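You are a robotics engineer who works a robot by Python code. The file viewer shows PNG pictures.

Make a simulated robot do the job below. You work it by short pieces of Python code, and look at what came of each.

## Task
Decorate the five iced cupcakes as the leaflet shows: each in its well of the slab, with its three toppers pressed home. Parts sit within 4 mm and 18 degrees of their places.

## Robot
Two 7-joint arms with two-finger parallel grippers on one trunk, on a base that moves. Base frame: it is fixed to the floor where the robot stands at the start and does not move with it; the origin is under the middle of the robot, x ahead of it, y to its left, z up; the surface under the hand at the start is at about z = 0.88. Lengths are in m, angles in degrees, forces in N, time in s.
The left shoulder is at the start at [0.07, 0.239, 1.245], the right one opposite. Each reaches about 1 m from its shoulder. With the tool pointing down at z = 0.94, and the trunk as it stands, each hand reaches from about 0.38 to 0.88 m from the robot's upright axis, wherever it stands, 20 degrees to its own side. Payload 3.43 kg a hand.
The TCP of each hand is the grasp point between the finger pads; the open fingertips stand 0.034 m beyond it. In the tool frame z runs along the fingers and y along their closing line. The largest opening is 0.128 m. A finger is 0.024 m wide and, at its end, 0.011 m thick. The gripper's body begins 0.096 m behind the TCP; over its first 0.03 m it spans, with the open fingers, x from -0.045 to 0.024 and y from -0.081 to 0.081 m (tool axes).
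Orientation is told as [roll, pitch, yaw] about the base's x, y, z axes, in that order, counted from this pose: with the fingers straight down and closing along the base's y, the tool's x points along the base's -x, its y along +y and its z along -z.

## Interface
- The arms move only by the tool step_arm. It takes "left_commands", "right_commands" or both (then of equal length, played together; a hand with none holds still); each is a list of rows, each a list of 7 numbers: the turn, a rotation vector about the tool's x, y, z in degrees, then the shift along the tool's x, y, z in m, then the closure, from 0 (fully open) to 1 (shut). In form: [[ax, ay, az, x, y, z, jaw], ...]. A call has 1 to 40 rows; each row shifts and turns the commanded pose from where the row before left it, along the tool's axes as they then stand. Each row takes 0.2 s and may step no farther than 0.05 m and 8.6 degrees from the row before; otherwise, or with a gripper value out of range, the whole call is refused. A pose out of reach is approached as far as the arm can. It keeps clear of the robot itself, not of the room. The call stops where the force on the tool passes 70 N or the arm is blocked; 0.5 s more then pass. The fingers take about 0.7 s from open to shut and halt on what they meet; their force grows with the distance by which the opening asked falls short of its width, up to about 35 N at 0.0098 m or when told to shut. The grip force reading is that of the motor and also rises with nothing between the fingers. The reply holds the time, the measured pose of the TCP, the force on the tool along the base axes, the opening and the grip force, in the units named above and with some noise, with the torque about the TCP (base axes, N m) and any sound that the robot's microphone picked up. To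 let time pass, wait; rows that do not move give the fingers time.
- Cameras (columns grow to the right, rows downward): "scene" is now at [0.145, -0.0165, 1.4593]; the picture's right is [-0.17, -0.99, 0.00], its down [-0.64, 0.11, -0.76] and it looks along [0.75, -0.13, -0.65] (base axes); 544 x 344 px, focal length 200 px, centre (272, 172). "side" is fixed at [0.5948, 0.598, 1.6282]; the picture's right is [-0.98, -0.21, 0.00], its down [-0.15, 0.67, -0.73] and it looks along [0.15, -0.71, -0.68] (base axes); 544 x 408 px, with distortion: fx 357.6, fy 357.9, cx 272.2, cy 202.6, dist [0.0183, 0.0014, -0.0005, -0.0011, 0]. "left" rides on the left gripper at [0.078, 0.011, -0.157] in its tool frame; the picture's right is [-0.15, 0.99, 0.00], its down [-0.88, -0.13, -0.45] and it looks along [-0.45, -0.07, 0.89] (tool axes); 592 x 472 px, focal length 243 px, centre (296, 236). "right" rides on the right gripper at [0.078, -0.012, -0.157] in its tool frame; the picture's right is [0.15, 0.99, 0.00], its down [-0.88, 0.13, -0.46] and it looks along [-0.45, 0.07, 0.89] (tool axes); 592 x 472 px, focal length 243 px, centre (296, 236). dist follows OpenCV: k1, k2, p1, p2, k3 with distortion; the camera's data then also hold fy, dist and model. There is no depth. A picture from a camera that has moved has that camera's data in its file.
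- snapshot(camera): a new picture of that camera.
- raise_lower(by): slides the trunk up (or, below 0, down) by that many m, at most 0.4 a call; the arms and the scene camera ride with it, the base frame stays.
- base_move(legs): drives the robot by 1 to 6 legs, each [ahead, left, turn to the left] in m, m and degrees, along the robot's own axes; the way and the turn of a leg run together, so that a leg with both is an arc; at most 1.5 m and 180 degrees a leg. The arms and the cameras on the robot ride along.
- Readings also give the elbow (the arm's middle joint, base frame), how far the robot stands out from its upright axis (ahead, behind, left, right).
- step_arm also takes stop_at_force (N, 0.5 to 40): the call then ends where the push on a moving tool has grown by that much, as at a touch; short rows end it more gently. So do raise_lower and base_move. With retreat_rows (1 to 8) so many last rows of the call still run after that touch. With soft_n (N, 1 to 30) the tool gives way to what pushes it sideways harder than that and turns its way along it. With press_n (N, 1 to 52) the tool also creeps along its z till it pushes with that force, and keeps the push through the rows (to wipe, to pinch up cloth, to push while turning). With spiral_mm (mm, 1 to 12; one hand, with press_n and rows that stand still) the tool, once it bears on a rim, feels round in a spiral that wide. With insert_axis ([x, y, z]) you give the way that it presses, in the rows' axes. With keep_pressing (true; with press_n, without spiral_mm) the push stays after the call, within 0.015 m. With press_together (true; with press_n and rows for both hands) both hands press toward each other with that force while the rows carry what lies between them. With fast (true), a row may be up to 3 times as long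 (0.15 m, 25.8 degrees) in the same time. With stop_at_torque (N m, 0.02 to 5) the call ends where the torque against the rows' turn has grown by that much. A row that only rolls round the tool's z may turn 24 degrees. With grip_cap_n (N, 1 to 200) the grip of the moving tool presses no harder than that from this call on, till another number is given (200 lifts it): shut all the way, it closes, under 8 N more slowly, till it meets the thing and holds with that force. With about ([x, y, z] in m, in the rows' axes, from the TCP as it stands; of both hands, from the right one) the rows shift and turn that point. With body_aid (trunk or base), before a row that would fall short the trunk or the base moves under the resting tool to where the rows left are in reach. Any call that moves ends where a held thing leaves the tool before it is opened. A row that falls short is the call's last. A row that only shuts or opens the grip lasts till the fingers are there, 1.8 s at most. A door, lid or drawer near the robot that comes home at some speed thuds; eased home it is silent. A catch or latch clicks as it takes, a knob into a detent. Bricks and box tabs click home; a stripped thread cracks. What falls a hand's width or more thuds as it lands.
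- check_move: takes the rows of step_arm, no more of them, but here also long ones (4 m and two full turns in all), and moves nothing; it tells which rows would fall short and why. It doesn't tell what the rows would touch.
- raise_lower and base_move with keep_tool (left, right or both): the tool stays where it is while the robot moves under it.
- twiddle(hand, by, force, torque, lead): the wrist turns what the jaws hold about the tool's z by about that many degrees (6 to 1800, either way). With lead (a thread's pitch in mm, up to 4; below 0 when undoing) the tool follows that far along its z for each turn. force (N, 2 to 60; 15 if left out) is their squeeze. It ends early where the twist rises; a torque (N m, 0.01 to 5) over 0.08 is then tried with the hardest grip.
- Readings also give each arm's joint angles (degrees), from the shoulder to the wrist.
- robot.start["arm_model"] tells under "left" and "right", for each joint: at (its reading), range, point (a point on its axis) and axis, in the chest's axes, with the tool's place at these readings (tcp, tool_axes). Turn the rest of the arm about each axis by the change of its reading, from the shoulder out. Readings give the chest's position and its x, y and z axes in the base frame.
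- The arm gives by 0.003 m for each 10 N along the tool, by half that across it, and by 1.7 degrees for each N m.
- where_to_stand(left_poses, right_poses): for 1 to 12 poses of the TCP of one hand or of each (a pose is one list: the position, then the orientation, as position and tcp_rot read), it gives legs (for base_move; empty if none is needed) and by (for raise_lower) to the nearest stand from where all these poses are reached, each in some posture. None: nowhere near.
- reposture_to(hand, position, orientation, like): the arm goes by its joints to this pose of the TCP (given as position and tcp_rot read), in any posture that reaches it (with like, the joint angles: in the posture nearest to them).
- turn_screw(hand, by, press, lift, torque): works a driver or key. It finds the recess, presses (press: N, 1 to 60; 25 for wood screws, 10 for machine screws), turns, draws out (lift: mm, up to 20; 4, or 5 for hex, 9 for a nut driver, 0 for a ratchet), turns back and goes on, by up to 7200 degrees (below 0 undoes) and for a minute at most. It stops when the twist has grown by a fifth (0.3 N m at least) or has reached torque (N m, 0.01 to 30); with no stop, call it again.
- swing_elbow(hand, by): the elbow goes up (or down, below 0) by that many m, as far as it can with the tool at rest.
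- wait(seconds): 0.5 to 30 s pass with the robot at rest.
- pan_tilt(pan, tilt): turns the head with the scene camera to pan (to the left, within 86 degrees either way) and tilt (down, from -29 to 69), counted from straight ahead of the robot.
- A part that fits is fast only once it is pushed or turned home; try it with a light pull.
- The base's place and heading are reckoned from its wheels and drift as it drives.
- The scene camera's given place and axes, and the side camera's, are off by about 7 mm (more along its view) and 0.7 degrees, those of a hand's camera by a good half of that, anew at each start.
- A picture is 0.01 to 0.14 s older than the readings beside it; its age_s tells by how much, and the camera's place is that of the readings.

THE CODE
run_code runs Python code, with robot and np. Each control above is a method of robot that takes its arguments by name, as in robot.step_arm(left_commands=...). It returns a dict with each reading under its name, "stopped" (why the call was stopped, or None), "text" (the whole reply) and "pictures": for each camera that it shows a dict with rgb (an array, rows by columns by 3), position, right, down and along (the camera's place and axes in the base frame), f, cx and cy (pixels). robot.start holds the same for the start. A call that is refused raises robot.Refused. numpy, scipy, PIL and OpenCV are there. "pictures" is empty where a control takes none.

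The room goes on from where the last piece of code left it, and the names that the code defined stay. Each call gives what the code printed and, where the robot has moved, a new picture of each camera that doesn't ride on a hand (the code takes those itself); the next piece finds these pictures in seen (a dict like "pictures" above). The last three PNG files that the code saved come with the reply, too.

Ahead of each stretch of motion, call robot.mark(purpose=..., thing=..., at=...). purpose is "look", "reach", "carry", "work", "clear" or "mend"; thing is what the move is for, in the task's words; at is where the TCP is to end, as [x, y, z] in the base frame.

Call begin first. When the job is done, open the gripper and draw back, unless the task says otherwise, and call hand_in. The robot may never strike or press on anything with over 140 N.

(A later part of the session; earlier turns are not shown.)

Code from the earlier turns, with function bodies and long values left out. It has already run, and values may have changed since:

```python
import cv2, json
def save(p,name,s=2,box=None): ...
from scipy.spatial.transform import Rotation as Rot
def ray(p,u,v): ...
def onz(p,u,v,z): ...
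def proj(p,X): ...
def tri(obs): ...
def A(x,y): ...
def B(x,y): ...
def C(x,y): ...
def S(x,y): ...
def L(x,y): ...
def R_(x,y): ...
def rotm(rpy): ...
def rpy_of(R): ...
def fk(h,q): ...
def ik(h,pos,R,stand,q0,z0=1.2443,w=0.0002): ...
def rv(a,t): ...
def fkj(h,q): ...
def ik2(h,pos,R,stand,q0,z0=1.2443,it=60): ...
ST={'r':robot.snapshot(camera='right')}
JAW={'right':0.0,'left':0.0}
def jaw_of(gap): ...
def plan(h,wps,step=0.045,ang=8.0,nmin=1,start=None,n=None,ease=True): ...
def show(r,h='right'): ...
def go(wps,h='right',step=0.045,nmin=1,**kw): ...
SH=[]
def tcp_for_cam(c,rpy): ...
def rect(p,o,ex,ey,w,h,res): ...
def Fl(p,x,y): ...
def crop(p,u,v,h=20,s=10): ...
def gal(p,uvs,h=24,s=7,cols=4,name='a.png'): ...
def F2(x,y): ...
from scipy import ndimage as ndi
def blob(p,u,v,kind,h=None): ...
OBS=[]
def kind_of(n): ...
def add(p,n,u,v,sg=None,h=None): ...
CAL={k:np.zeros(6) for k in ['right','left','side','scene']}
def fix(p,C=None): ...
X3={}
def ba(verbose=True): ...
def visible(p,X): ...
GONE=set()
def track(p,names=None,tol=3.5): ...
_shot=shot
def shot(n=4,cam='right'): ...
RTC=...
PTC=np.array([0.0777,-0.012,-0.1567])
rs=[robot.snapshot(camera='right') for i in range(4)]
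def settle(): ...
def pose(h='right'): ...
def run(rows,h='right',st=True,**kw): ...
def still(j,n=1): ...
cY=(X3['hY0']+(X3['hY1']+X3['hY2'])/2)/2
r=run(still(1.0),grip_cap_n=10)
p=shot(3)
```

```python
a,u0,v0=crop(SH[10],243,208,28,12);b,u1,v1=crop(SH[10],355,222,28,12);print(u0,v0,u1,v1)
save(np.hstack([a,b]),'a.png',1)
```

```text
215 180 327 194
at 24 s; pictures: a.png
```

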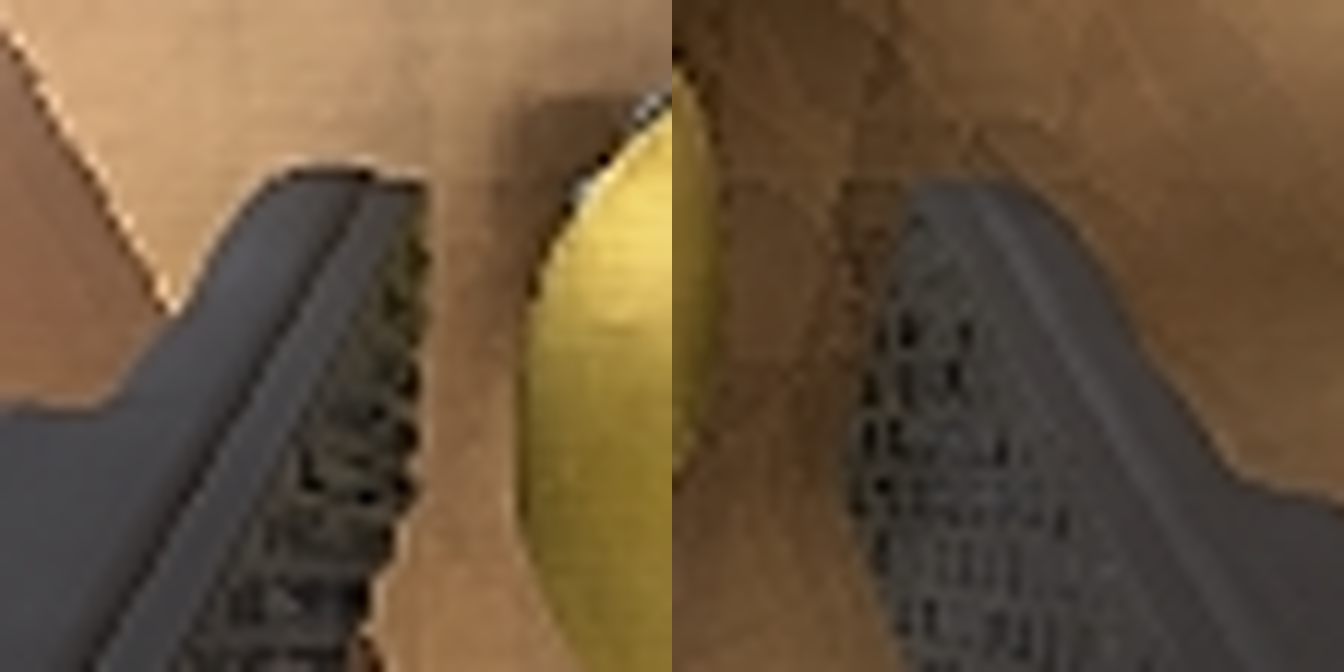

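```python
TIPS=[(0.1281,1,-1,218.0,190.3),(0.1281,-1,-1,218.2,218.0),(0.1281,1,1,377.2,213.2),(0.1281,-1,1,369.5,237.7),
      (0.0769,1,-1,250.75,195.25),(0.0769,-1,-1,249.6,221.25),(0.0769,1,1,347.0,209.25),(0.0769,-1,1,341.2,233.8)]
CAL['tip']=np.zeros(3)
PTC=np.array([0.078,-0.012,-0.157])
DP={}
def fix(p,C=None,d=None):
    C=C or CAL;c=C[p['cam']]
    if p['cam']=='right' and 'R' in p:
        d=DP.get(p['id'],np.zeros(6)) if d is None else d
        R=Rot.from_rotvec(d[3:]).as_matrix()@p['R'];Rc=R@RTC;o=p['tcp']+d[:3]+R@PTC
    else:
        Rc=np.array([p['right'],p['down'],p['along']]).T;U,_,Vt=np.linalg.svd(Rc);Rc=U@Vt;o=np.array(p['position'])
    o=o+Rc@c[:3];Rc=Rc@Rot.from_rotvec(c[3:]).as_matrix()
    if p.get('pre') or p['cam']=='side':
        Rz=rv([0,0,1],C['pre'][2]);o=Rz@o+[C['pre'][0],C['pre'][1],0];Rc=Rz@Rc
    q=dict(p);q.update(position=o,right=Rc[:,0],down=Rc[:,1],along=Rc[:,2]);return q
def toolcam(p=None,C=None):
    q=dict(p or {'f':243.2,'cx':296.,'cy':236.});q.update(cam='right',R=np.eye(3),tcp=np.zeros(3),id='tool',pre=False);return fix(q,C)
def ba(verbose=False):
    cnt={}
    for o in OBS: cnt[o[1]]=cnt.get(o[1],0)+1
    names=sorted(n for n in cnt if cnt[n]>1)
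    for n in names:
        if n not in X3: X3[n]=tri([(fix(o[0]),o[2],o[3]) for o in OBS if o[1]==n])[0]
    idx={n:i for i,n in enumerate(names)};pics={}
    for o in OBS:
        if o[1] in idx: pics.setdefault(o[0]['id'],(o[0],[]))[1].append(o)
    G=[(p,np.array([idx[o[1]] for o in os]),np.array([o[2:4] for o in os]),np.array([o[4] for o in os]),os) for p,os in pics.values()]
    ks=['right','left','side','scene'];NG=30;nP=len(G);N=NG+6*nP+3*len(names);oX=NG+6*nP
    sg=np.r_[[.003,.003,.005,.006,.006,.006]*2,[.006,.006,.012,.01,.01,.01]*2,.003,.003,.005,.0006,.0008,.0006,[.0004,.0004,.0004,.002,.002,.002]*nP]
    x=np.r_[np.concatenate([CAL[k] for k in ks]),CAL['pre'],CAL['tip'],np.concatenate([DP.get(g[0]['id'],np.zeros(6)) for g in G]),np.concatenate([X3[n] for n in names])]
    def un(x):
        C={k:x[6*i:6*i+6] for i,k in enumerate(ks)};C['pre']=x[24:27];C['tip']=x[27:30];return C,x[oX:].reshape(-1,3)
    def rp(x,j):
        C,X=un(x);p,i,uv,s,_=G[j];return ((proj(fix(p,C,x[NG+6*j:NG+6*j+6]),X[i])-uv)/s[:,None]).ravel()
    T=np.array(TIPS)
    def rt(x):
        C,_=un(x);t=C['tip'];return ((proj(toolcam(None,C),np.c_[T[:,1]*(0.012+t[0]),T[:,2]*(T[:,0]/2+t[1]),0.034+t[2]+0*T[:,0]])-T[:,3:5])/0.5).ravel()
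    for it in range(5):
        H=np.zeros((N,N));g=np.zeros(N);H[np.arange(oX),np.arange(oX)]=1/sg**2;g[:oX]=x[:oX]/sg**2
        for j in list(range(nP))+[-1]:
            f=(lambda x:rp(x,j)) if j>=0 else rt;r0=f(x)
            if j>=0: k=ks.index(G[j][0]['cam']);cols=list(range(6*k,6*k+6))+[24,25,26]+list(range(NG+6*j,NG+6*j+6))
            else: cols=list(range(6))+[27,28,29]
            Js=[]
            for c in cols: y=x.copy();y[c]+=1e-6;Js.append((f(y)-r0)/1e-6)
            if j>=0:
                i=G[j][1];D=[]
                for a in range(3): y=x.copy();y[oX+a::3]+=1e-6;D.append((f(y)-r0)/1e-6)
                for m in np.unique(i):
                    for a in range(3): cols.append(oX+3*m+a);Js.append(D[a]*np.repeat(i==m,2))
            J=np.array(Js).T;w=1/(1+(r0/2)**2);H[np.ix_(cols,cols)]+=J.T@(J*w[:,None]);g[cols]+=J.T@(w*r0)
        x=x-np.linalg.solve(H,g)
    C,X=un(x);CAL.update(C);X3.update(zip(names,X));sd_=np.sqrt(np.diag(np.linalg.inv(H)))
    for j,gg in enumerate(G): DP[gg[0]['id']]=x[NG+6*j:NG+6*j+6]
    SD.update(zip(names,sd_[oX:].reshape(-1,3)))
    print('right',CAL['right']*1e3,'+-',(sd_[:6]*1e3).round(2),'pre',CAL['pre'],'tip',CAL['tip'])
    for j,(p,i,uv,sg_,os) in enumerate(G):
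        e=proj(fix(p),X[i])-uv
        if verbose or j>=nP-2: print(p['id'],p['cam'],len(i),'rms',np.sqrt((e**2).mean()).round(2),(DP[p['id']]*1e3).round(1),[(o[1],ee.round(1).tolist()) for o,ee in zip(os,e) if np.hypot(*ee)>1.2])
SD={}
ba(True)
for n in ['hY0','hY1','hY2','hB0','hB1','hB2','bFR','egg1','slabFL','slabFR','slabBL','slabBR']:print(n,X3[n],SD[n])
def top(p,c,r,res=0.0002,tool=False):
    q=toolcam(p) if tool else fix(p)
    return rect(q,np.array(c)+[r,r,0],[0,-1,0],[-1,0,0],2*r-res/2,2*r-res/2,res)
save(rect(fix(SH[3]),[0.83,-0.35,0.899],[0,-1,0],[-1,0,0],0.32,0.23,0.00025),'a.png',1)
```

```text
right [-1.885  -0.3968  4.3774 -4.755   4.09   -0.1597] +- [0.42 0.46 0.91 1.6  1.76 1.68] pre [0.0027 0.0004 0.0014] tip [-0.0004  0.0008 -0.0002]
7 right 22 rms 0.16 [-0.2 -0.1 -0.  -1.8  0.7 -1. ] []
6 right 13 rms 0.24 [ 0.3 -0.3 -0.2 -1.5 -0.3 -3.1] []
3 right 7 rms 0.27 [-0. -0. -0.  1.  0. -2.] []
1 right 2 rms 0.1 [-0.1 -0.1 -0.  -0.4  0.2  0.1] []
sright right 6 rms 0.4 [0. 0. 0. 0. 0. 0.] []
4 scene 18 rms 0.33 [0. 0. 0. 0. 0. 0.] []
5 side 33 rms 0.17 [0. 0. 0. 0. 0. 0.] []
sleft left 8 rms 0.29 [0. 0. 0. 0. 0. 0.] []
0 right 2 rms 0.16 [ 0.   0.1 -0.   0.2  0.1  0.4] []
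9 right 11 rms 0.05 [-0.2  0.1  0.1  0.3  0.6 -0.2] []
10 right 10 rms 0.06 [ 0.3  0.  -0.   0.2 -0.9  1.1] []
hY0 [ 0.7185 -0.0642  0.943 ] [0.0008 0.0005 0.0019]
hY1 [ 0.7338 -0.0488  0.9434] [0.0008 0.0004 0.0017]
hY2 [ 0.7005 -0.0518  0.9434] [0.0006 0.0004 0.0015]
hB0 [ 0.6538 -0.0702  0.9437] [0.0005 0.0004 0.0015]
hB1 [ 0.6351 -0.0556  0.9437] [0.0005 0.0004 0.0015]
hB2 [ 0.6318 -0.0791  0.9436] [0.0005 0.0005 0.0014]
bFR [ 0.5944 -0.1165  0.8971] [0.0008 0.0009 0.002 ]
egg1 [ 0.6359 -0.0057  0.9095] [0.0005 0.0004 0.0016]
slabFL [ 0.619  -0.3737  0.9002] [0.0011 0.0022 0.0025]
slabFR [ 0.6251 -0.6524  0.8998] [0.002  0.0026 0.0033]
slabBL [ 0.7989 -0.3702  0.9001] [0.0015 0.0009 0.0014]
slabBR [ 0.8065 -0.6534  0.8953] [0.0027 0.0028 0.003 ]
at 24 s; pictures: a.png
```

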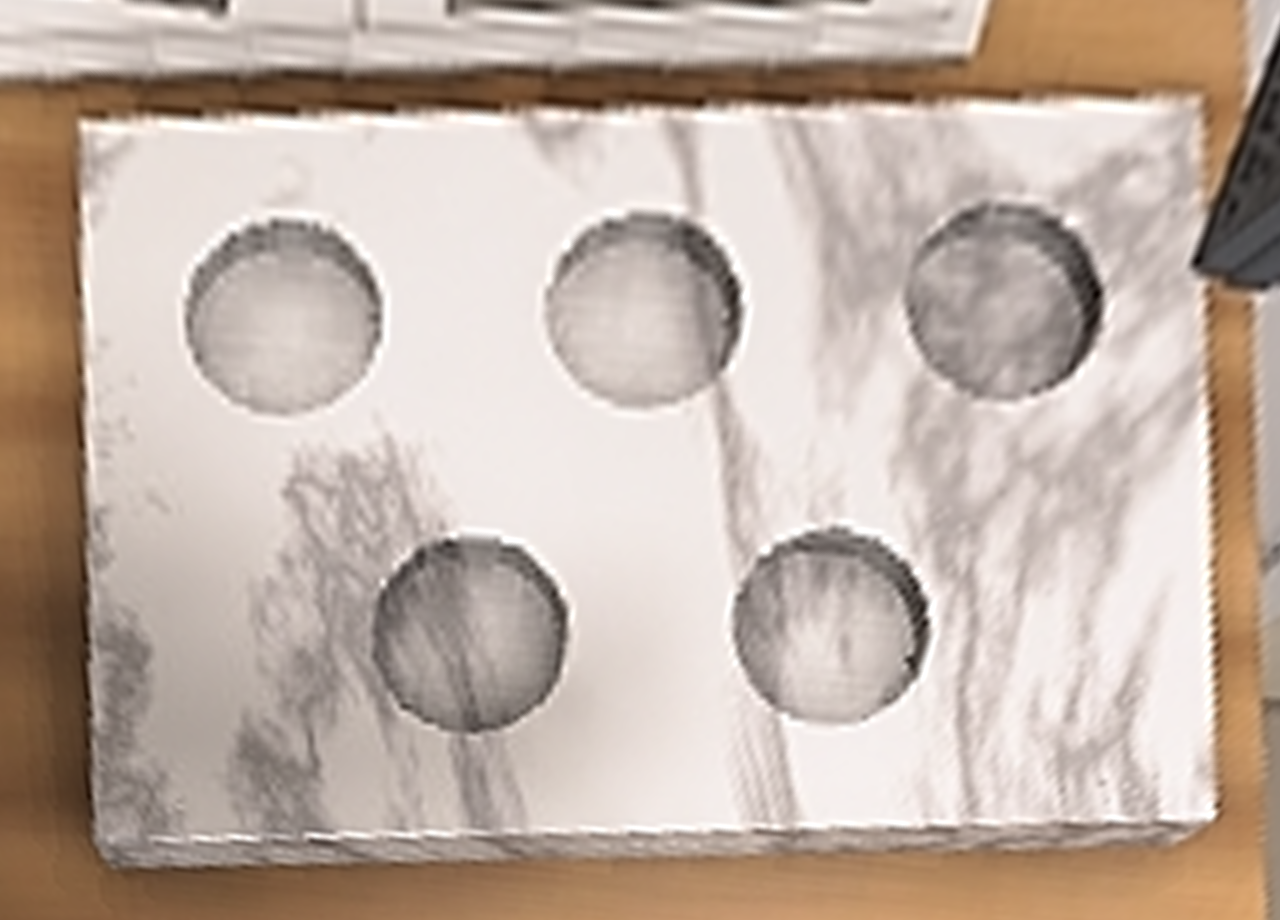

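```python
ZS=0.900
WELL=dict(wBL=(0.751,-0.4213),wBM=(0.7528,-0.5113),wBR=(0.7548,-0.601),wFL=(0.6718,-0.4678),wFR=(0.6738,-0.5578))
for n in WELL: X3[n]=np.r_[WELL[n],ZS]
def sample(p,X):
    uv=proj(p,X.reshape(-1,3))-0.5;g=p['rgb'].astype(float).mean(2)
    return ndi.map_coordinates(g,[uv[:,1],uv[:,0]],order=1,mode='nearest').reshape(X.shape[:-1])
def wellfit(p,n,rg=0.005):
    q=fix(p);c=X3[n].copy();c[2]=ZS;th=np.radians(np.arange(0,360,4));e=np.c_[np.cos(th),np.sin(th),0*th];best=(-1e9,)
    for step,m in ((0.0007,int(rg/0.0007)),(0.00015,5)):
        c0=c.copy()
        for dx in np.arange(-m,m+1)*step:
            for dy in np.arange(-m,m+1)*step:
                cc=c0+[dx,dy,0];a=sample(q,cc+e*0.0254);b=sample(q,cc+e*0.024);s=np.tanh((a-b)/40).mean()
                if s>best[0]: best=(s,cc)
        c=best[1]
    return c,best[0]
def wells(p,names):
    for n in names:
        if not all(visible(p,X3[n]+0.02*np.array(d)) for d in [(1,0,0),(-1,0,0),(0,1,0),(0,-1,0)]): continue
        c,s=wellfit(p,n);print(n,c,round(s,2))
        if s>0.35: OBS.append((p,n,*proj(fix(p),c)[0],0.35))
wells(SH[3],WELL)
def inhand(p,names,zt):
    q=toolcam(p);out={}
    for n in names:
        uv=proj(fix(p),X3[n])[0] if n not in HELD else proj(q,HELD[n])[0]
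        b=blob(p,*uv,'hole',9);out[n]=onz(q,b[0],b[1],zt)
    return out
HELD={}
HELD=inhand(SH[11],['hY0','hY1','hY2'],0.010);print(HELD);GONE|={'hY0','hY1','hY2'}
# hole places on each cupcake in the slab's axes (x away from the robot, y left)
r3=0.0139;TRI=[(r3,0),(-r3/2,r3*.866),(-r3/2,-r3*.866)]
LAY=dict(Y=[(-0.007,0),(0.007,-0.0168),(0.007,0.0168)],W=[(-0.013,0),(0.011,-0.011),(0.011,0.011)],B=TRI,G=TRI,P=TRI)
def fit2(A_,B_):
    A_=np.array(A_)[:,:2];B_=np.array(B_)[:,:2];a=A_-A_.mean(0);b=B_-B_.mean(0)
    th=np.arctan2((a[:,0]*b[:,1]-a[:,1]*b[:,0]).sum(),(a*b).sum());R=rv([0,0,1],th)[:2,:2];t=B_.mean(0)-R@A_.mean(0)
    return t,np.degrees(th),np.abs(A_@R.T+t-B_).max()
SLAB=1.2
def place_pose(K,well,Rg,turns=0,zt=None):
    Hh=np.array([Rg@HELD[f'h{K}{i}'] for i in range(3)]);t,th,e=fit2(LAY[K],Hh)
    dth=SLAB-th+turns*120;Rz=rv([0,0,1],np.radians(dth));c=Rz@np.r_[t,Hh[:,2].mean()]
    print('in hand',t,'angle',round(th,1),'fit',round(e,5),'turn',round(dth,1))
    return np.r_[X3[well][:2],ZS-0.010+0.045]-c,Rz@Rg
Rg=rotm([0,0,-30]);pp,Rp=place_pose('Y','wBR',Rg);print(pp,rpy_of(Rp))
p0=pose()[0]
rows=plan('right',[(p0+[0,0,0.05],None,None),([0.735,-0.2,1.05],[0,0,-52],None),(pp+[-0.003,0.06,0.085],Rp,None),(pp+[0,0,0.055],Rp,None)]);print(len(rows))
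t=robot.check_move(right_commands=rows)['text'];print(t)
if 'every row' in t:
    robot.mark(purpose='carry',thing='yellow cupcake',at=list(pp))
    run(rows);p=shot(5);save(p['rgb'][::-1,::-1],'a.png',2);print(inhand(p,list(HELD),0.010))
```

```text
wBL [ 0.75   -0.4209  0.9   ] 0.85
wBM [ 0.7519 -0.5109  0.9   ] 0.82
wBR [ 0.754  -0.6004  0.9   ] 0.83
wFL [ 0.6711 -0.4674  0.9   ] 0.89
wFR [ 0.6728 -0.5574  0.9   ] 0.91
{'hY0': array([-0.0008, -0.0059,  0.01  ]), 'hY1': array([-0.0067,  0.015 ,  0.01  ]), 'hY2': array([ 0.0208, -0.0039,  0.01  ])}
in hand [-0.0028  0.0014] angle 94.5 fit 0.00014 turn -93.3
[ 0.7533 -0.6037  0.945 ] [   0.        0.     -123.2862]
18
every row is in reach
t 29.1 stop None p [0.7519, -0.6022, 1.0014] rot [0.1, -0.3, -123.2] F [0.2, -1.0, -0.4] gap 0.0562 gf 8.5 q [90.8, 74.3, -92.9, 65.4, -89.2, 88.0, -60.2]
   settled 1 [ 0.752  -0.6029  1.0016] [   0.09   -0.18 -123.32]
{'hY0': array([-0.0008, -0.0059,  0.01  ]), 'hY1': array([-0.0066,  0.0149,  0.01  ]), 'hY2': array([ 0.0208, -0.0039,  0.01  ])}
at 29 s; pictures: scene, side, a.png
```

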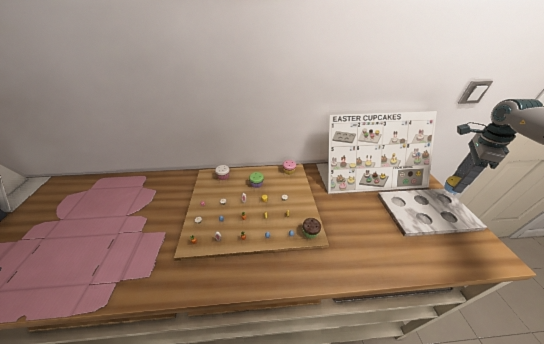

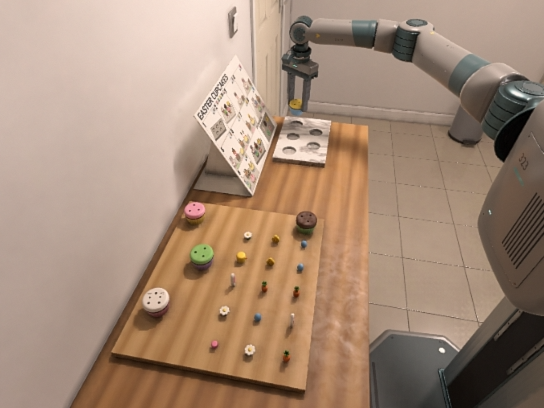

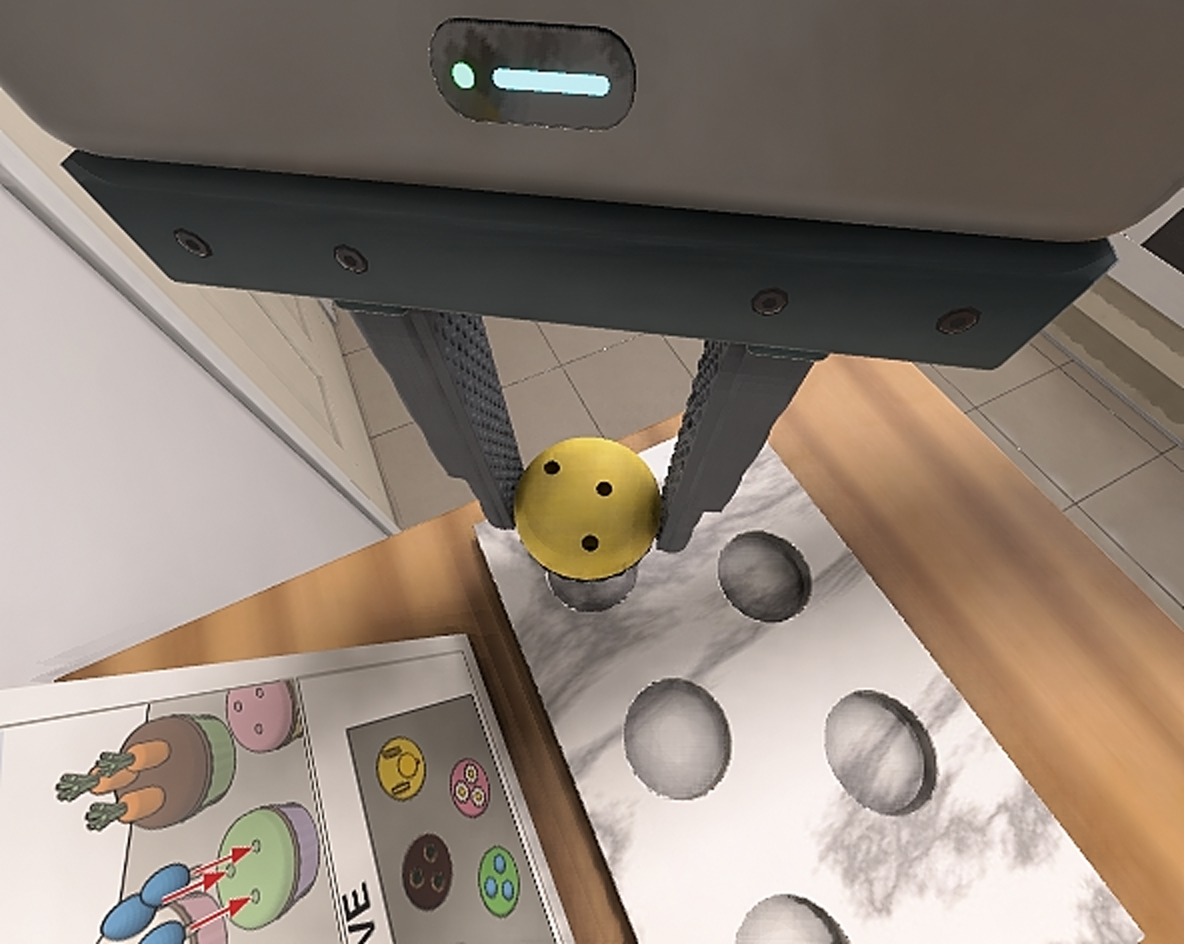

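```python
wells(p,['wBM','wFL','wFR']);add(p,'slabBR',*F2(474,526));add(p,'lfBR',*F2(466,634));add(p,'slabFL',*F2(1143,935))
ba()
for n in list(WELL)+['slabFL','slabBR']:print(n,X3[n],SD.get(n))
for n in ['wBM','wFL','wFR']: print(wellfit(p,n))
im=rect(fix(p),[0.83,-0.40,ZS],[0,-1,0],[-1,0,0],0.27,0.23,0.00025).copy()
for n in WELL:
    c=X3[n];cv2.circle(im,(int((-0.40-c[1])/0.00025),int((0.83-c[0])/0.00025)),99,(255,0,0),1)
save(im,'a.png',1)
gal(p,[F2(400,768),F2(470,787),F2(427,870),F2(498,880),F2(110,780),F2(140,910)],h=32,s=7,cols=3,name='b.png')
```

```text
wBM [ 0.75   -0.5114  0.9   ] 0.96
wFL [ 0.6694 -0.4683  0.9   ] 0.96
wFR [ 0.6711 -0.5579  0.9   ] 0.95
right [-2.1313 -0.2876  3.6381 -4.1337  5.0435  0.9367] +- [0.39 0.45 0.8  1.56 1.64 1.4 ] pre [0.0024 0.0007 0.0003] tip [-0.0004  0.0011 -0.0001]
10 right 10 rms 0.06 [ 0.3  0.  -0.1  0.1 -0.9  0.8] []
12 right 6 rms 0.12 [ 0.1  0.1  0.   0.3 -0.3 -0.2] []
wBL [ 0.751  -0.4213  0.9   ] None
wBM [ 0.7504 -0.511   0.9002] [0.0005 0.0006 0.0016]
wBR [ 0.7548 -0.601   0.9   ] None
wFL [ 0.6697 -0.4677  0.9001] [0.0006 0.0006 0.0013]
wFR [ 0.6713 -0.5575  0.9   ] [0.0007 0.0006 0.0014]
slabFL [ 0.6182 -0.3742  0.8997] [0.0007 0.0007 0.0012]
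slabBR [ 0.803  -0.6507  0.8972] [0.0009 0.0015 0.0023]
(array([ 0.7504, -0.5108,  0.9   ]), np.float64(0.9604276216659863))
(array([ 0.6697, -0.4677,  0.9   ]), np.float64(0.9607925757841688))
(array([ 0.6713, -0.5575,  0.9   ]), np.float64(0.95132479191545))
at 29 s; pictures: a.png, b.png
```

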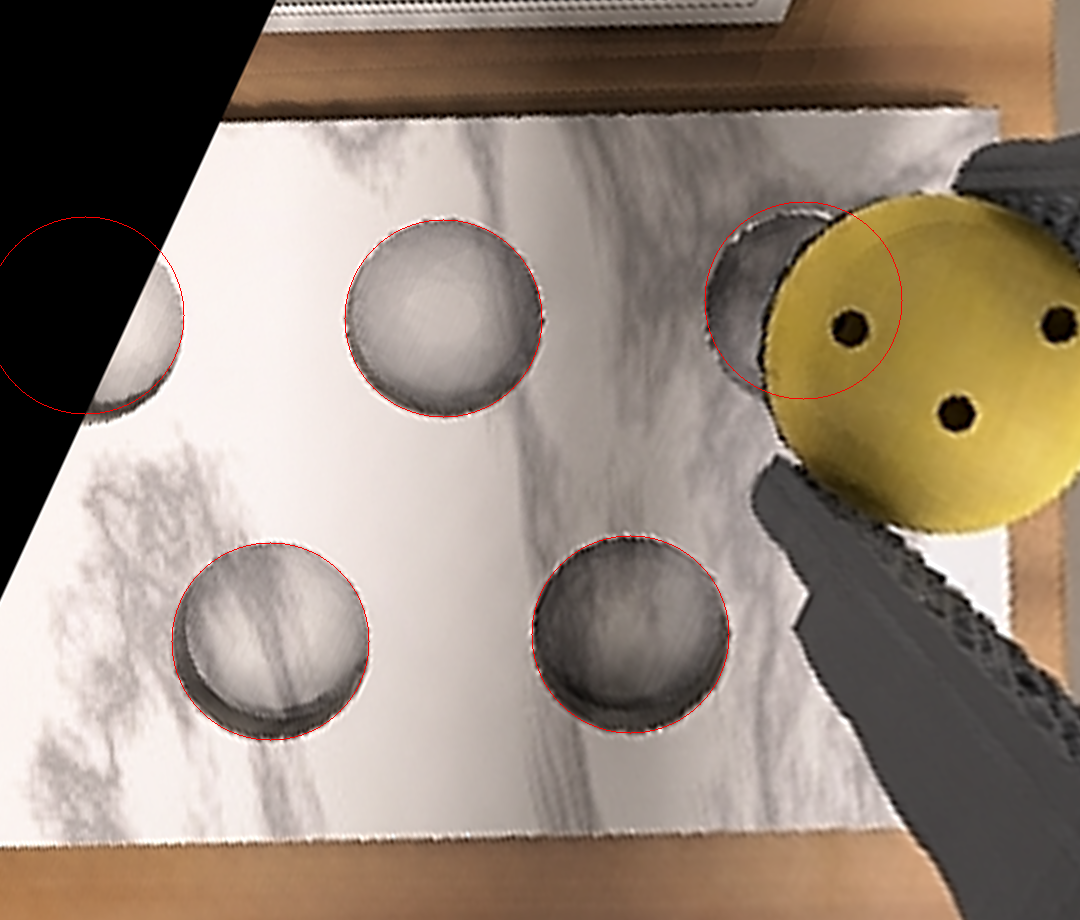

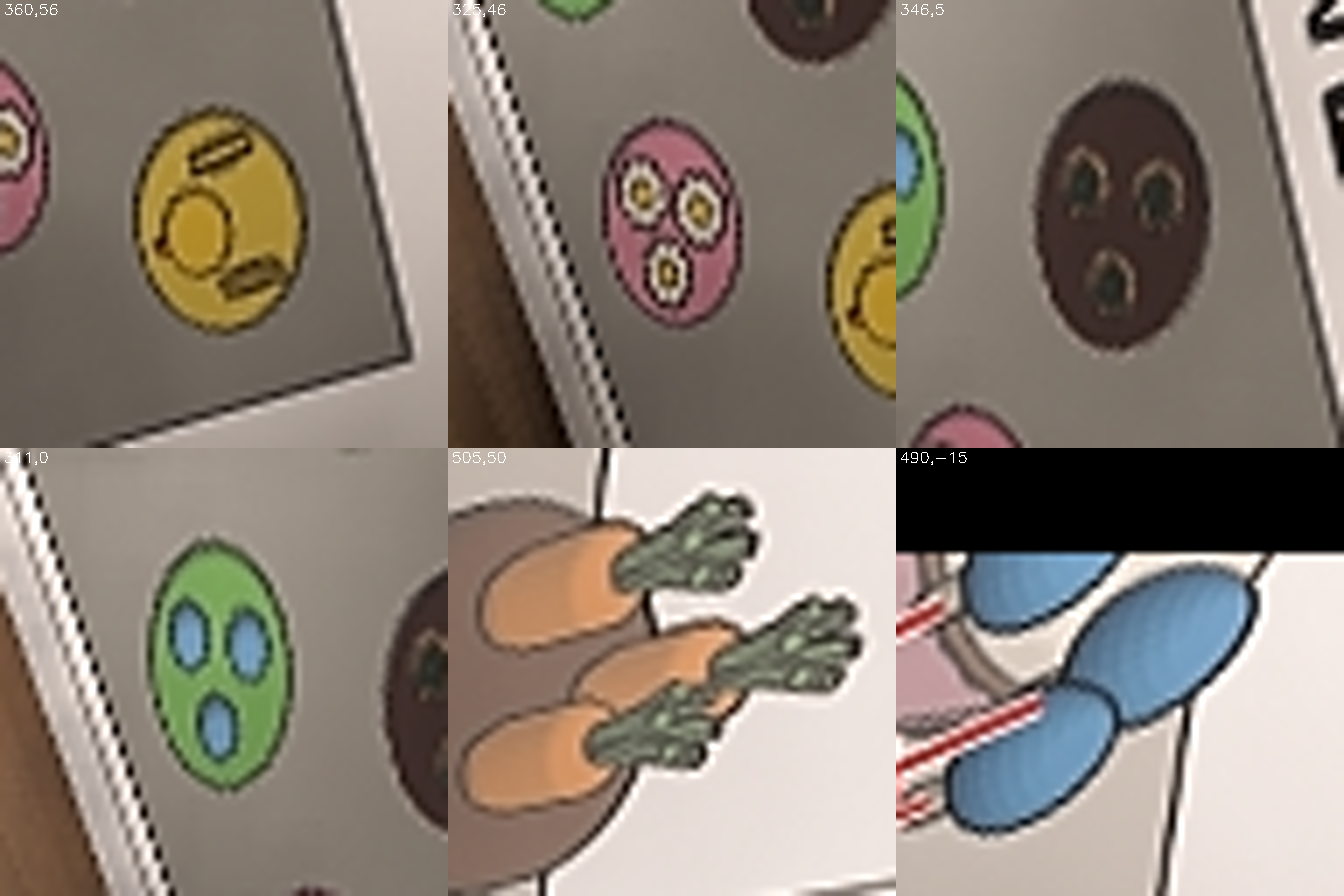

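```python
SLAB=1.1
X3['wBR']=X3['wBM']+[0.0017,-0.09,0];X3['wBL']=X3['wBM']+[-0.0017,0.09,0]
HELD=inhand(p,list(HELD),0.010)
pp,Rp=place_pose('Y','wBR',Rp);print(pp)
robot.mark(purpose='carry',thing='yellow cupcake',at=list(pp))
run(plan('right',[(pp+[0,0,0.013],Rp,None)],nmin=3))
r=run(plan('right',[(pp+[0,0,-0.005],Rp,None)],n=5,ease=False),stop_at_force=3)
p=shot(3);save(p['rgb'][::-1,::-1],'a.png',2);print(inhand(p,list(HELD),0.010))
```

```text
in hand [0.0015 0.0028] angle 1.2 fit 9e-05 turn -0.1
[ 0.7505 -0.6038  0.945 ]
t 30.2 stop None p [0.751, -0.6049, 0.9577] rot [0.3, 0.4, -123.3] F [0.1, -0.1, 0.4] gap 0.0562 gf 8.8 q [85.8, 74.2, -93.3, 64.9, -87.7, 82.3, -60.7]
   settled 1 [ 0.7517 -0.605   0.9589] [   0.17    0.38 -123.34]
t 31.8 stop stopped in row 5 (right hand): the force on the tool changed by as much as was asked; the commanded pose now lies on the row's line, as far along as the tool got p [0.7503, -0.6028, 0.9455] rot [0.0, -0.3, -123.2] F [-0.9, 0.4, 0.1] gap 0.0562 gf 8.8 q [84.3, 73.6, -93.6, 64.4, -87.8, 81.2, -60.6]
   settled 1 [ 0.7506 -0.6048  0.9448] [   0.01   -0.4  -123.31]
{'hY0': array([-0.0007, -0.006 ,  0.01  ]), 'hY1': array([-0.0067,  0.015 ,  0.01  ]), 'hY2': array([ 0.0209, -0.0039,  0.01  ])}
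at 32 s; pictures: scene, side, a.png
```

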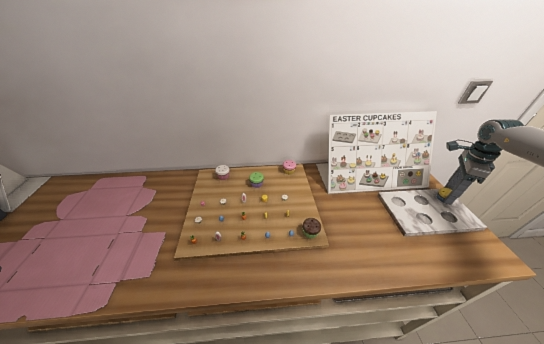

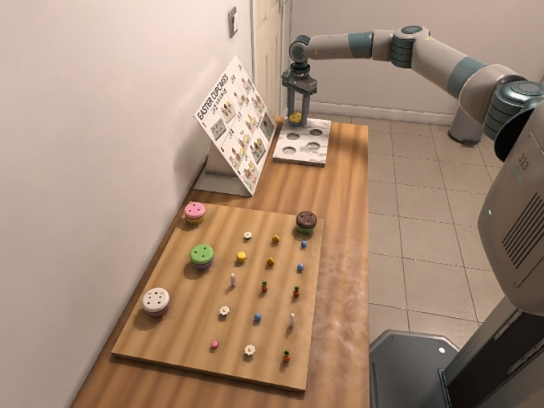

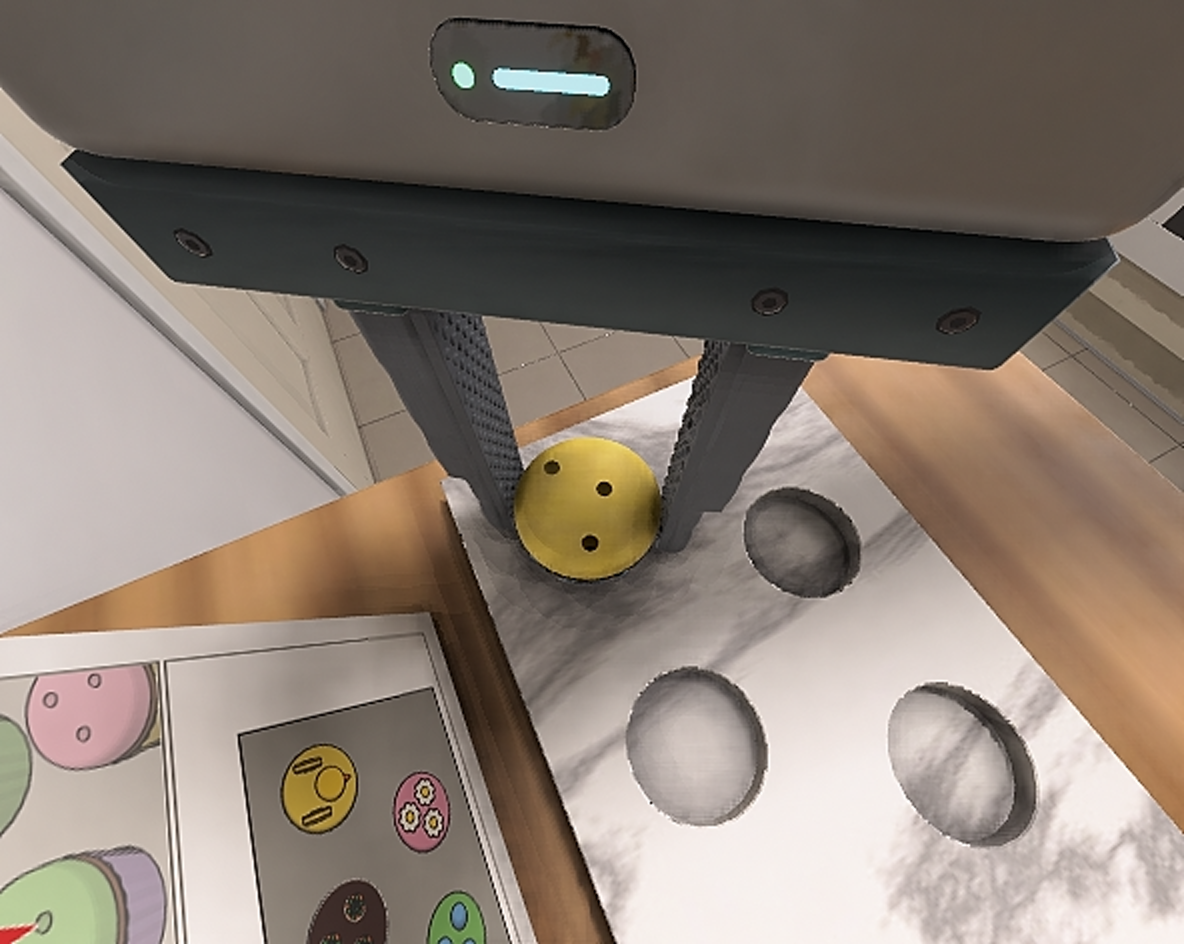

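```python
wells(p,['wBM','wFL','wFR']);add(p,'lfBR',*F2(431,613));add(p,'slabBR',*F2(441,480))
def relabel(K):
    # holes of a cupcake that now stands in its well get new points
    for i in range(3):
        n=f'h{K}{i}';OBS[:]=[(o[0],'old'+n,*o[2:]) if o[1]==n else o for o in OBS]
        if n in X3: X3['old'+n]=X3[n]
        X3[n]=p['tcp']+p['R']@HELD[n];GONE.discard(n)
relabel('Y')
def centre(K):
    t,th,e=fit2(LAY[K],[X3[f'h{K}{i}'] for i in range(3)]);return t,th,e
print(centre('Y'),centre('B'))
robot.mark(purpose='clear',thing='yellow cupcake',at=list(pose()[0]+[0,0,0.06]))
run(still(0.40),grip_cap_n=200,st=False)
cB=centre('B')[0];p0=pose()[0]
robot.mark(purpose='reach',thing='brown cupcake',at=[cB[0],cB[1],0.954])
go([(p0+[0,0,0.05],None,None),([0.72,-0.48,1.04],[0,0,-115],None),([0.66,-0.16,1.04],[0,0,-92],None),([cB[0],cB[1],1.0],[0,0,-90],None)])
p=shot(4);track(p);ba();save(p['rgb'][::-1,::-1],'a.png',2);print(centre('B'))
```

```text
wBM [ 0.7507 -0.5132  0.9   ] 0.96
wFL [ 0.6695 -0.4698  0.9   ] 0.97
wFR [ 0.6713 -0.5599  0.9   ] 0.96
(array([ 0.7521, -0.602 ]), np.float64(1.1523510578677671), np.float64(9.509590664324996e-05)) (array([ 0.6398, -0.0682]), np.float64(-8.140783673521335), np.float64(0.00017631908526716256))
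t 32.4 stop None p [0.7511, -0.6028, 0.9441] rot [-0.1, -0.3, -123.2] F [0.1, -0.5, 0.2] gap 0.0773 gf 0.0 q [84.3, 73.6, -93.6, 64.5, -87.8, 81.2, -60.4]
t 37.1 stop None p [0.6427, -0.0688, 1.0007] rot [0.2, 0.1, -90.3] F [-0.3, 0.0, -0.3] gap 0.0773 gf 0.1 q [89.2, 44.2, -91.4, 125.2, -92.0, 88.6, -3.3]
   settled 1 [ 0.6427 -0.0693  0.9998] [  0.12  -0.01 -90.23]
track 14 [('egg1', [0.6, 0.9]), ('egg2', [0.5, 1.9]), ('fl1', [-0.5, 1.0]), ('hB0', [0.6, 0.5]), ('hB1', [0.7, 0.8]), ('hB2', [0.7, 0.7])]
right [-2.289  -0.3429  3.5305 -4.3369  5.2187  0.5093] +- [0.36 0.43 0.71 1.45 1.49 1.32] pre [ 0.0023  0.0003 -0.0001] tip [-0.0004  0.0011 -0.0001]
13 right 5 rms 0.25 [ 0.   0.9 -0.1  1.1 -0.1 -0.4] []
14 right 6 rms 0.1 [-0.5  0.3  0.2  1.3  0.1 -0. ] []
(array([ 0.6399, -0.0686]), np.float64(-8.104464332488906), np.float64(0.0001470875327271859))
at 37 s; pictures: scene, side, a.png
```

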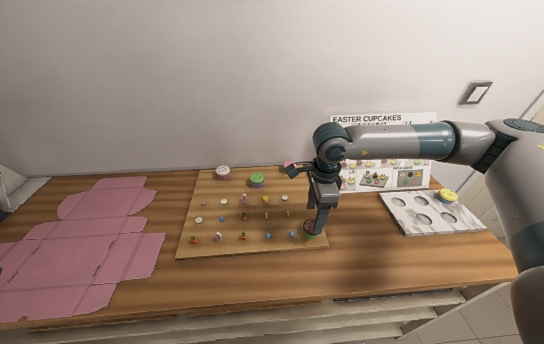

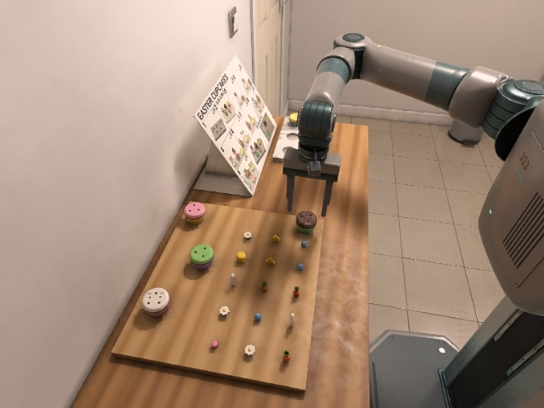

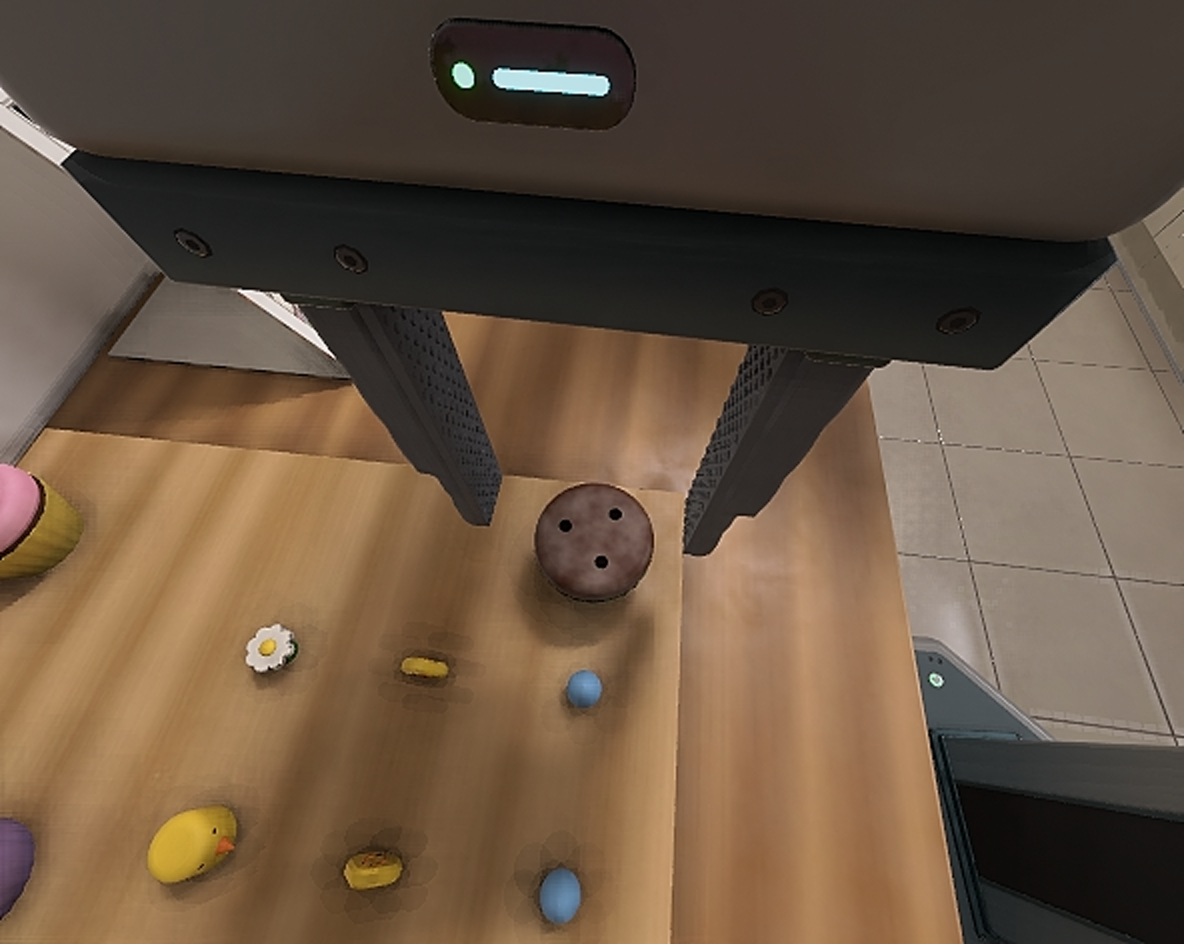

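```python
def mixpose(L):
    w=np.array([x[0] for x in L],float);w/=w.sum()
    return sum(wi*x[1] for wi,x in zip(w,L)),Rot.from_matrix([x[2] for x in L]).mean(weights=w).as_matrix()
def run(rows,h='right',st=True,**kw):
    p_,R_m=pose(h)
    for a in rows: p_=p_+R_m@np.array(a[3:6]);R_m=R_m@Rot.from_rotvec(a[:3],degrees=True).as_matrix()
    r=robot.step_arm(**{h+'_commands':rows},**kw);ST['r']=r;ST['pose']=None;JAW[h]=rows[-1][6];show(r,h)
    L=[(1,*pose(h))]
    if st: settle();L.append((1,*ST['pose']))
    ST['meas']=mixpose(L)
    if r['stopped'] is None and 'press_n' not in kw and np.linalg.norm(p_-L[0][1])<0.004: L.append((2,p_,R_m))
    ST['pose']=mixpose(L)
    if st: print('   est',ST['pose'][0],rpy_of(ST['pose'][1]).round(2),'planned',p_)
    return r
def shot(n=4,cam='right'):
    p=_shot(n,cam);p['gap']=ST['r']['right_finger_gap'];p['tcp'],p['R']=ST.get('meas') or pose();return p
def adopt(p):
    d=DP.get(p['id'],np.zeros(6));ST['pose']=(p['tcp']+d[:3],Rot.from_rotvec(d[3:]).as_matrix()@p['R'])
def cup_grab(K,Rg,zt=0.954,off=np.zeros(3)):
    global HELD
    c=centre(K)[0];g=np.r_[c,zt]+off
    go([(g,Rg,None)],nmin=3)
    p=shot(3);track(p);ba();adopt(p);T,R=pose()
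    names=[f'h{K}{i}' for i in range(3)]
    HELD={n:R.T@(X3[n]-T) for n in names};GONE.update(names)
    r=run(still(1.0),grip_cap_n=10);p=shot(3);remeasure(p);return p
def remeasure(p):
    global HELD
    q=toolcam(p);N=list(HELD);a,b,c=[HELD[n] for n in N];nn=np.cross(b-a,c-a);nn/=np.linalg.norm(nn)
    if 'NT' in ST: nn=ST['NT']
    m=(a+b+c)/3;old=dict(HELD)
    for n in N:
        bl=blob(p,*proj(q,HELD[n])[0],'hole',8);o,d=ray(q,bl[0],bl[1]);HELD[n]=o+d*((m-o)@nn)/(d@nn)
    print('shift in hand',[((HELD[n]-old[n])*1e3).round(1).tolist() for n in N])
adopt(p)
Rg=rotm([0,0,-90]);ST['NT']=Rg.T@np.array([0,0,1.])
p=cup_grab('B',Rg);print(HELD)
pp,Rp=place_pose('B','wBM',Rg);print(pp,rpy_of(Rp))
if 0.05<ST['r']['right_finger_gap']<0.06:
    p0=pose()[0];robot.mark(purpose='carry',thing='brown cupcake',at=list(pp))
    go([(p0+[0,0,0.05],None,None),([0.67,-0.18,1.04],None,None),(pp+[-0.015,0.07,0.075],Rp,None),(pp+[0,0,0.045],Rp,None)])
    p=shot(4);remeasure(p);wells(p,['wBL','wFL','wFR']);track(p,['hY0','hY1','hY2']);ba();adopt(p);save(p['rgb'][::-1,::-1],'a.png',2)
```

```text
t 38.1 stop None p [0.6396, -0.0665, 0.9539] rot [0.2, 0.0, -90.3] F [0.8, -0.3, -0.4] gap 0.0773 gf 0.1 q [85.2, 43.9, -93.2, 125.1, -96.9, 86.5, -2.8]
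   est [ 0.6396 -0.0678  0.9538] [  0.06  -0.02 -90.13] planned [ 0.6399 -0.0686  0.954 ]
track 15 [('egg1', [0.9, -1.1]), ('fl1', [0.5, -0.6]), ('hB0', [0.9, -0.9]), ('hB1', [1.0, -1.1]), ('hB2', [1.0, -1.0])]
right [-2.3425 -0.2523  3.9286 -4.1085  5.4882  0.9429] +- [0.35 0.42 0.69 1.41 1.47 1.3 ] pre [ 0.0021  0.0004 -0.0005] tip [-0.0004  0.001  -0.0002]
14 right 6 rms 0.08 [-0.3  0.6  0.1  1.7  0.1 -0.3] []
15 right 5 rms 0.08 [-0.4 -0.4  0.2 -0.  -0.2  0.5] []
t 39.8 stop None p [0.6394, -0.0668, 0.9543] rot [0.0, 0.1, -89.8] F [-0.2, 0.7, -1.0] gap 0.0565 gf 8.6 q [85.2, 44.0, -93.1, 125.0, -96.6, 86.5, -3.4]
   est [ 0.6393 -0.0672  0.9541] [  0.05   0.04 -90.05] planned [ 0.639  -0.0673  0.9538]
shift in hand [[0.4, -1.5, -0.0], [0.5, -1.4, 0.1], [0.8, -1.6, -0.0]]
{'hB0': array([-0.0028,  0.0132,  0.011 ]), 'hB1': array([ 0.012 , -0.0055,  0.011 ]), 'hB2': array([-0.0114, -0.0089,  0.011 ])}
in hand [-0.0004 -0.0008] angle -8.5 fit 0.0002 turn 9.6
[ 0.7507 -0.5114  0.946 ] [  0.       0.     -80.4359]
t 44.1 stop None p [0.7514, -0.5116, 0.9901] rot [0.1, 0.1, -80.2] F [0.3, 0.4, 0.1] gap 0.0564 gf 8.8 q [85.9, 74.7, -87.8, 81.2, -90.6, 87.9, -87.9]
   est [ 0.751  -0.5116  0.9901] [  0.02   0.08 -80.31] planned [ 0.7507 -0.5114  0.991 ]
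shift in hand [[0.1, -0.0, 0.0], [-0.0, -0.0, 0.0], [0.1, -0.0, 0.0]]
wBL [ 0.7485 -0.422   0.9   ] 0.94
wFL [ 0.6696 -0.4683  0.9   ] 0.93
track 17 [('hY0', [0.0, -2.1]), ('hY2', [0.1, -2.0])]
right [-2.3435 -0.2343  3.8679 -4.0757  5.4497  1.0469] +- [0.35 0.42 0.69 1.4  1.46 1.29] pre [ 0.0021  0.0006 -0.0006] tip [-0.0004  0.001  -0.0002]
15 right 5 rms 0.08 [-0.4 -0.4  0.2 -0.  -0.2  0.5] []
17 right 2 rms 0.06 [-0.  -0.1  0.  -0.3  0.1  0.4] []
at 44 s; pictures: scene, side, a.png
```

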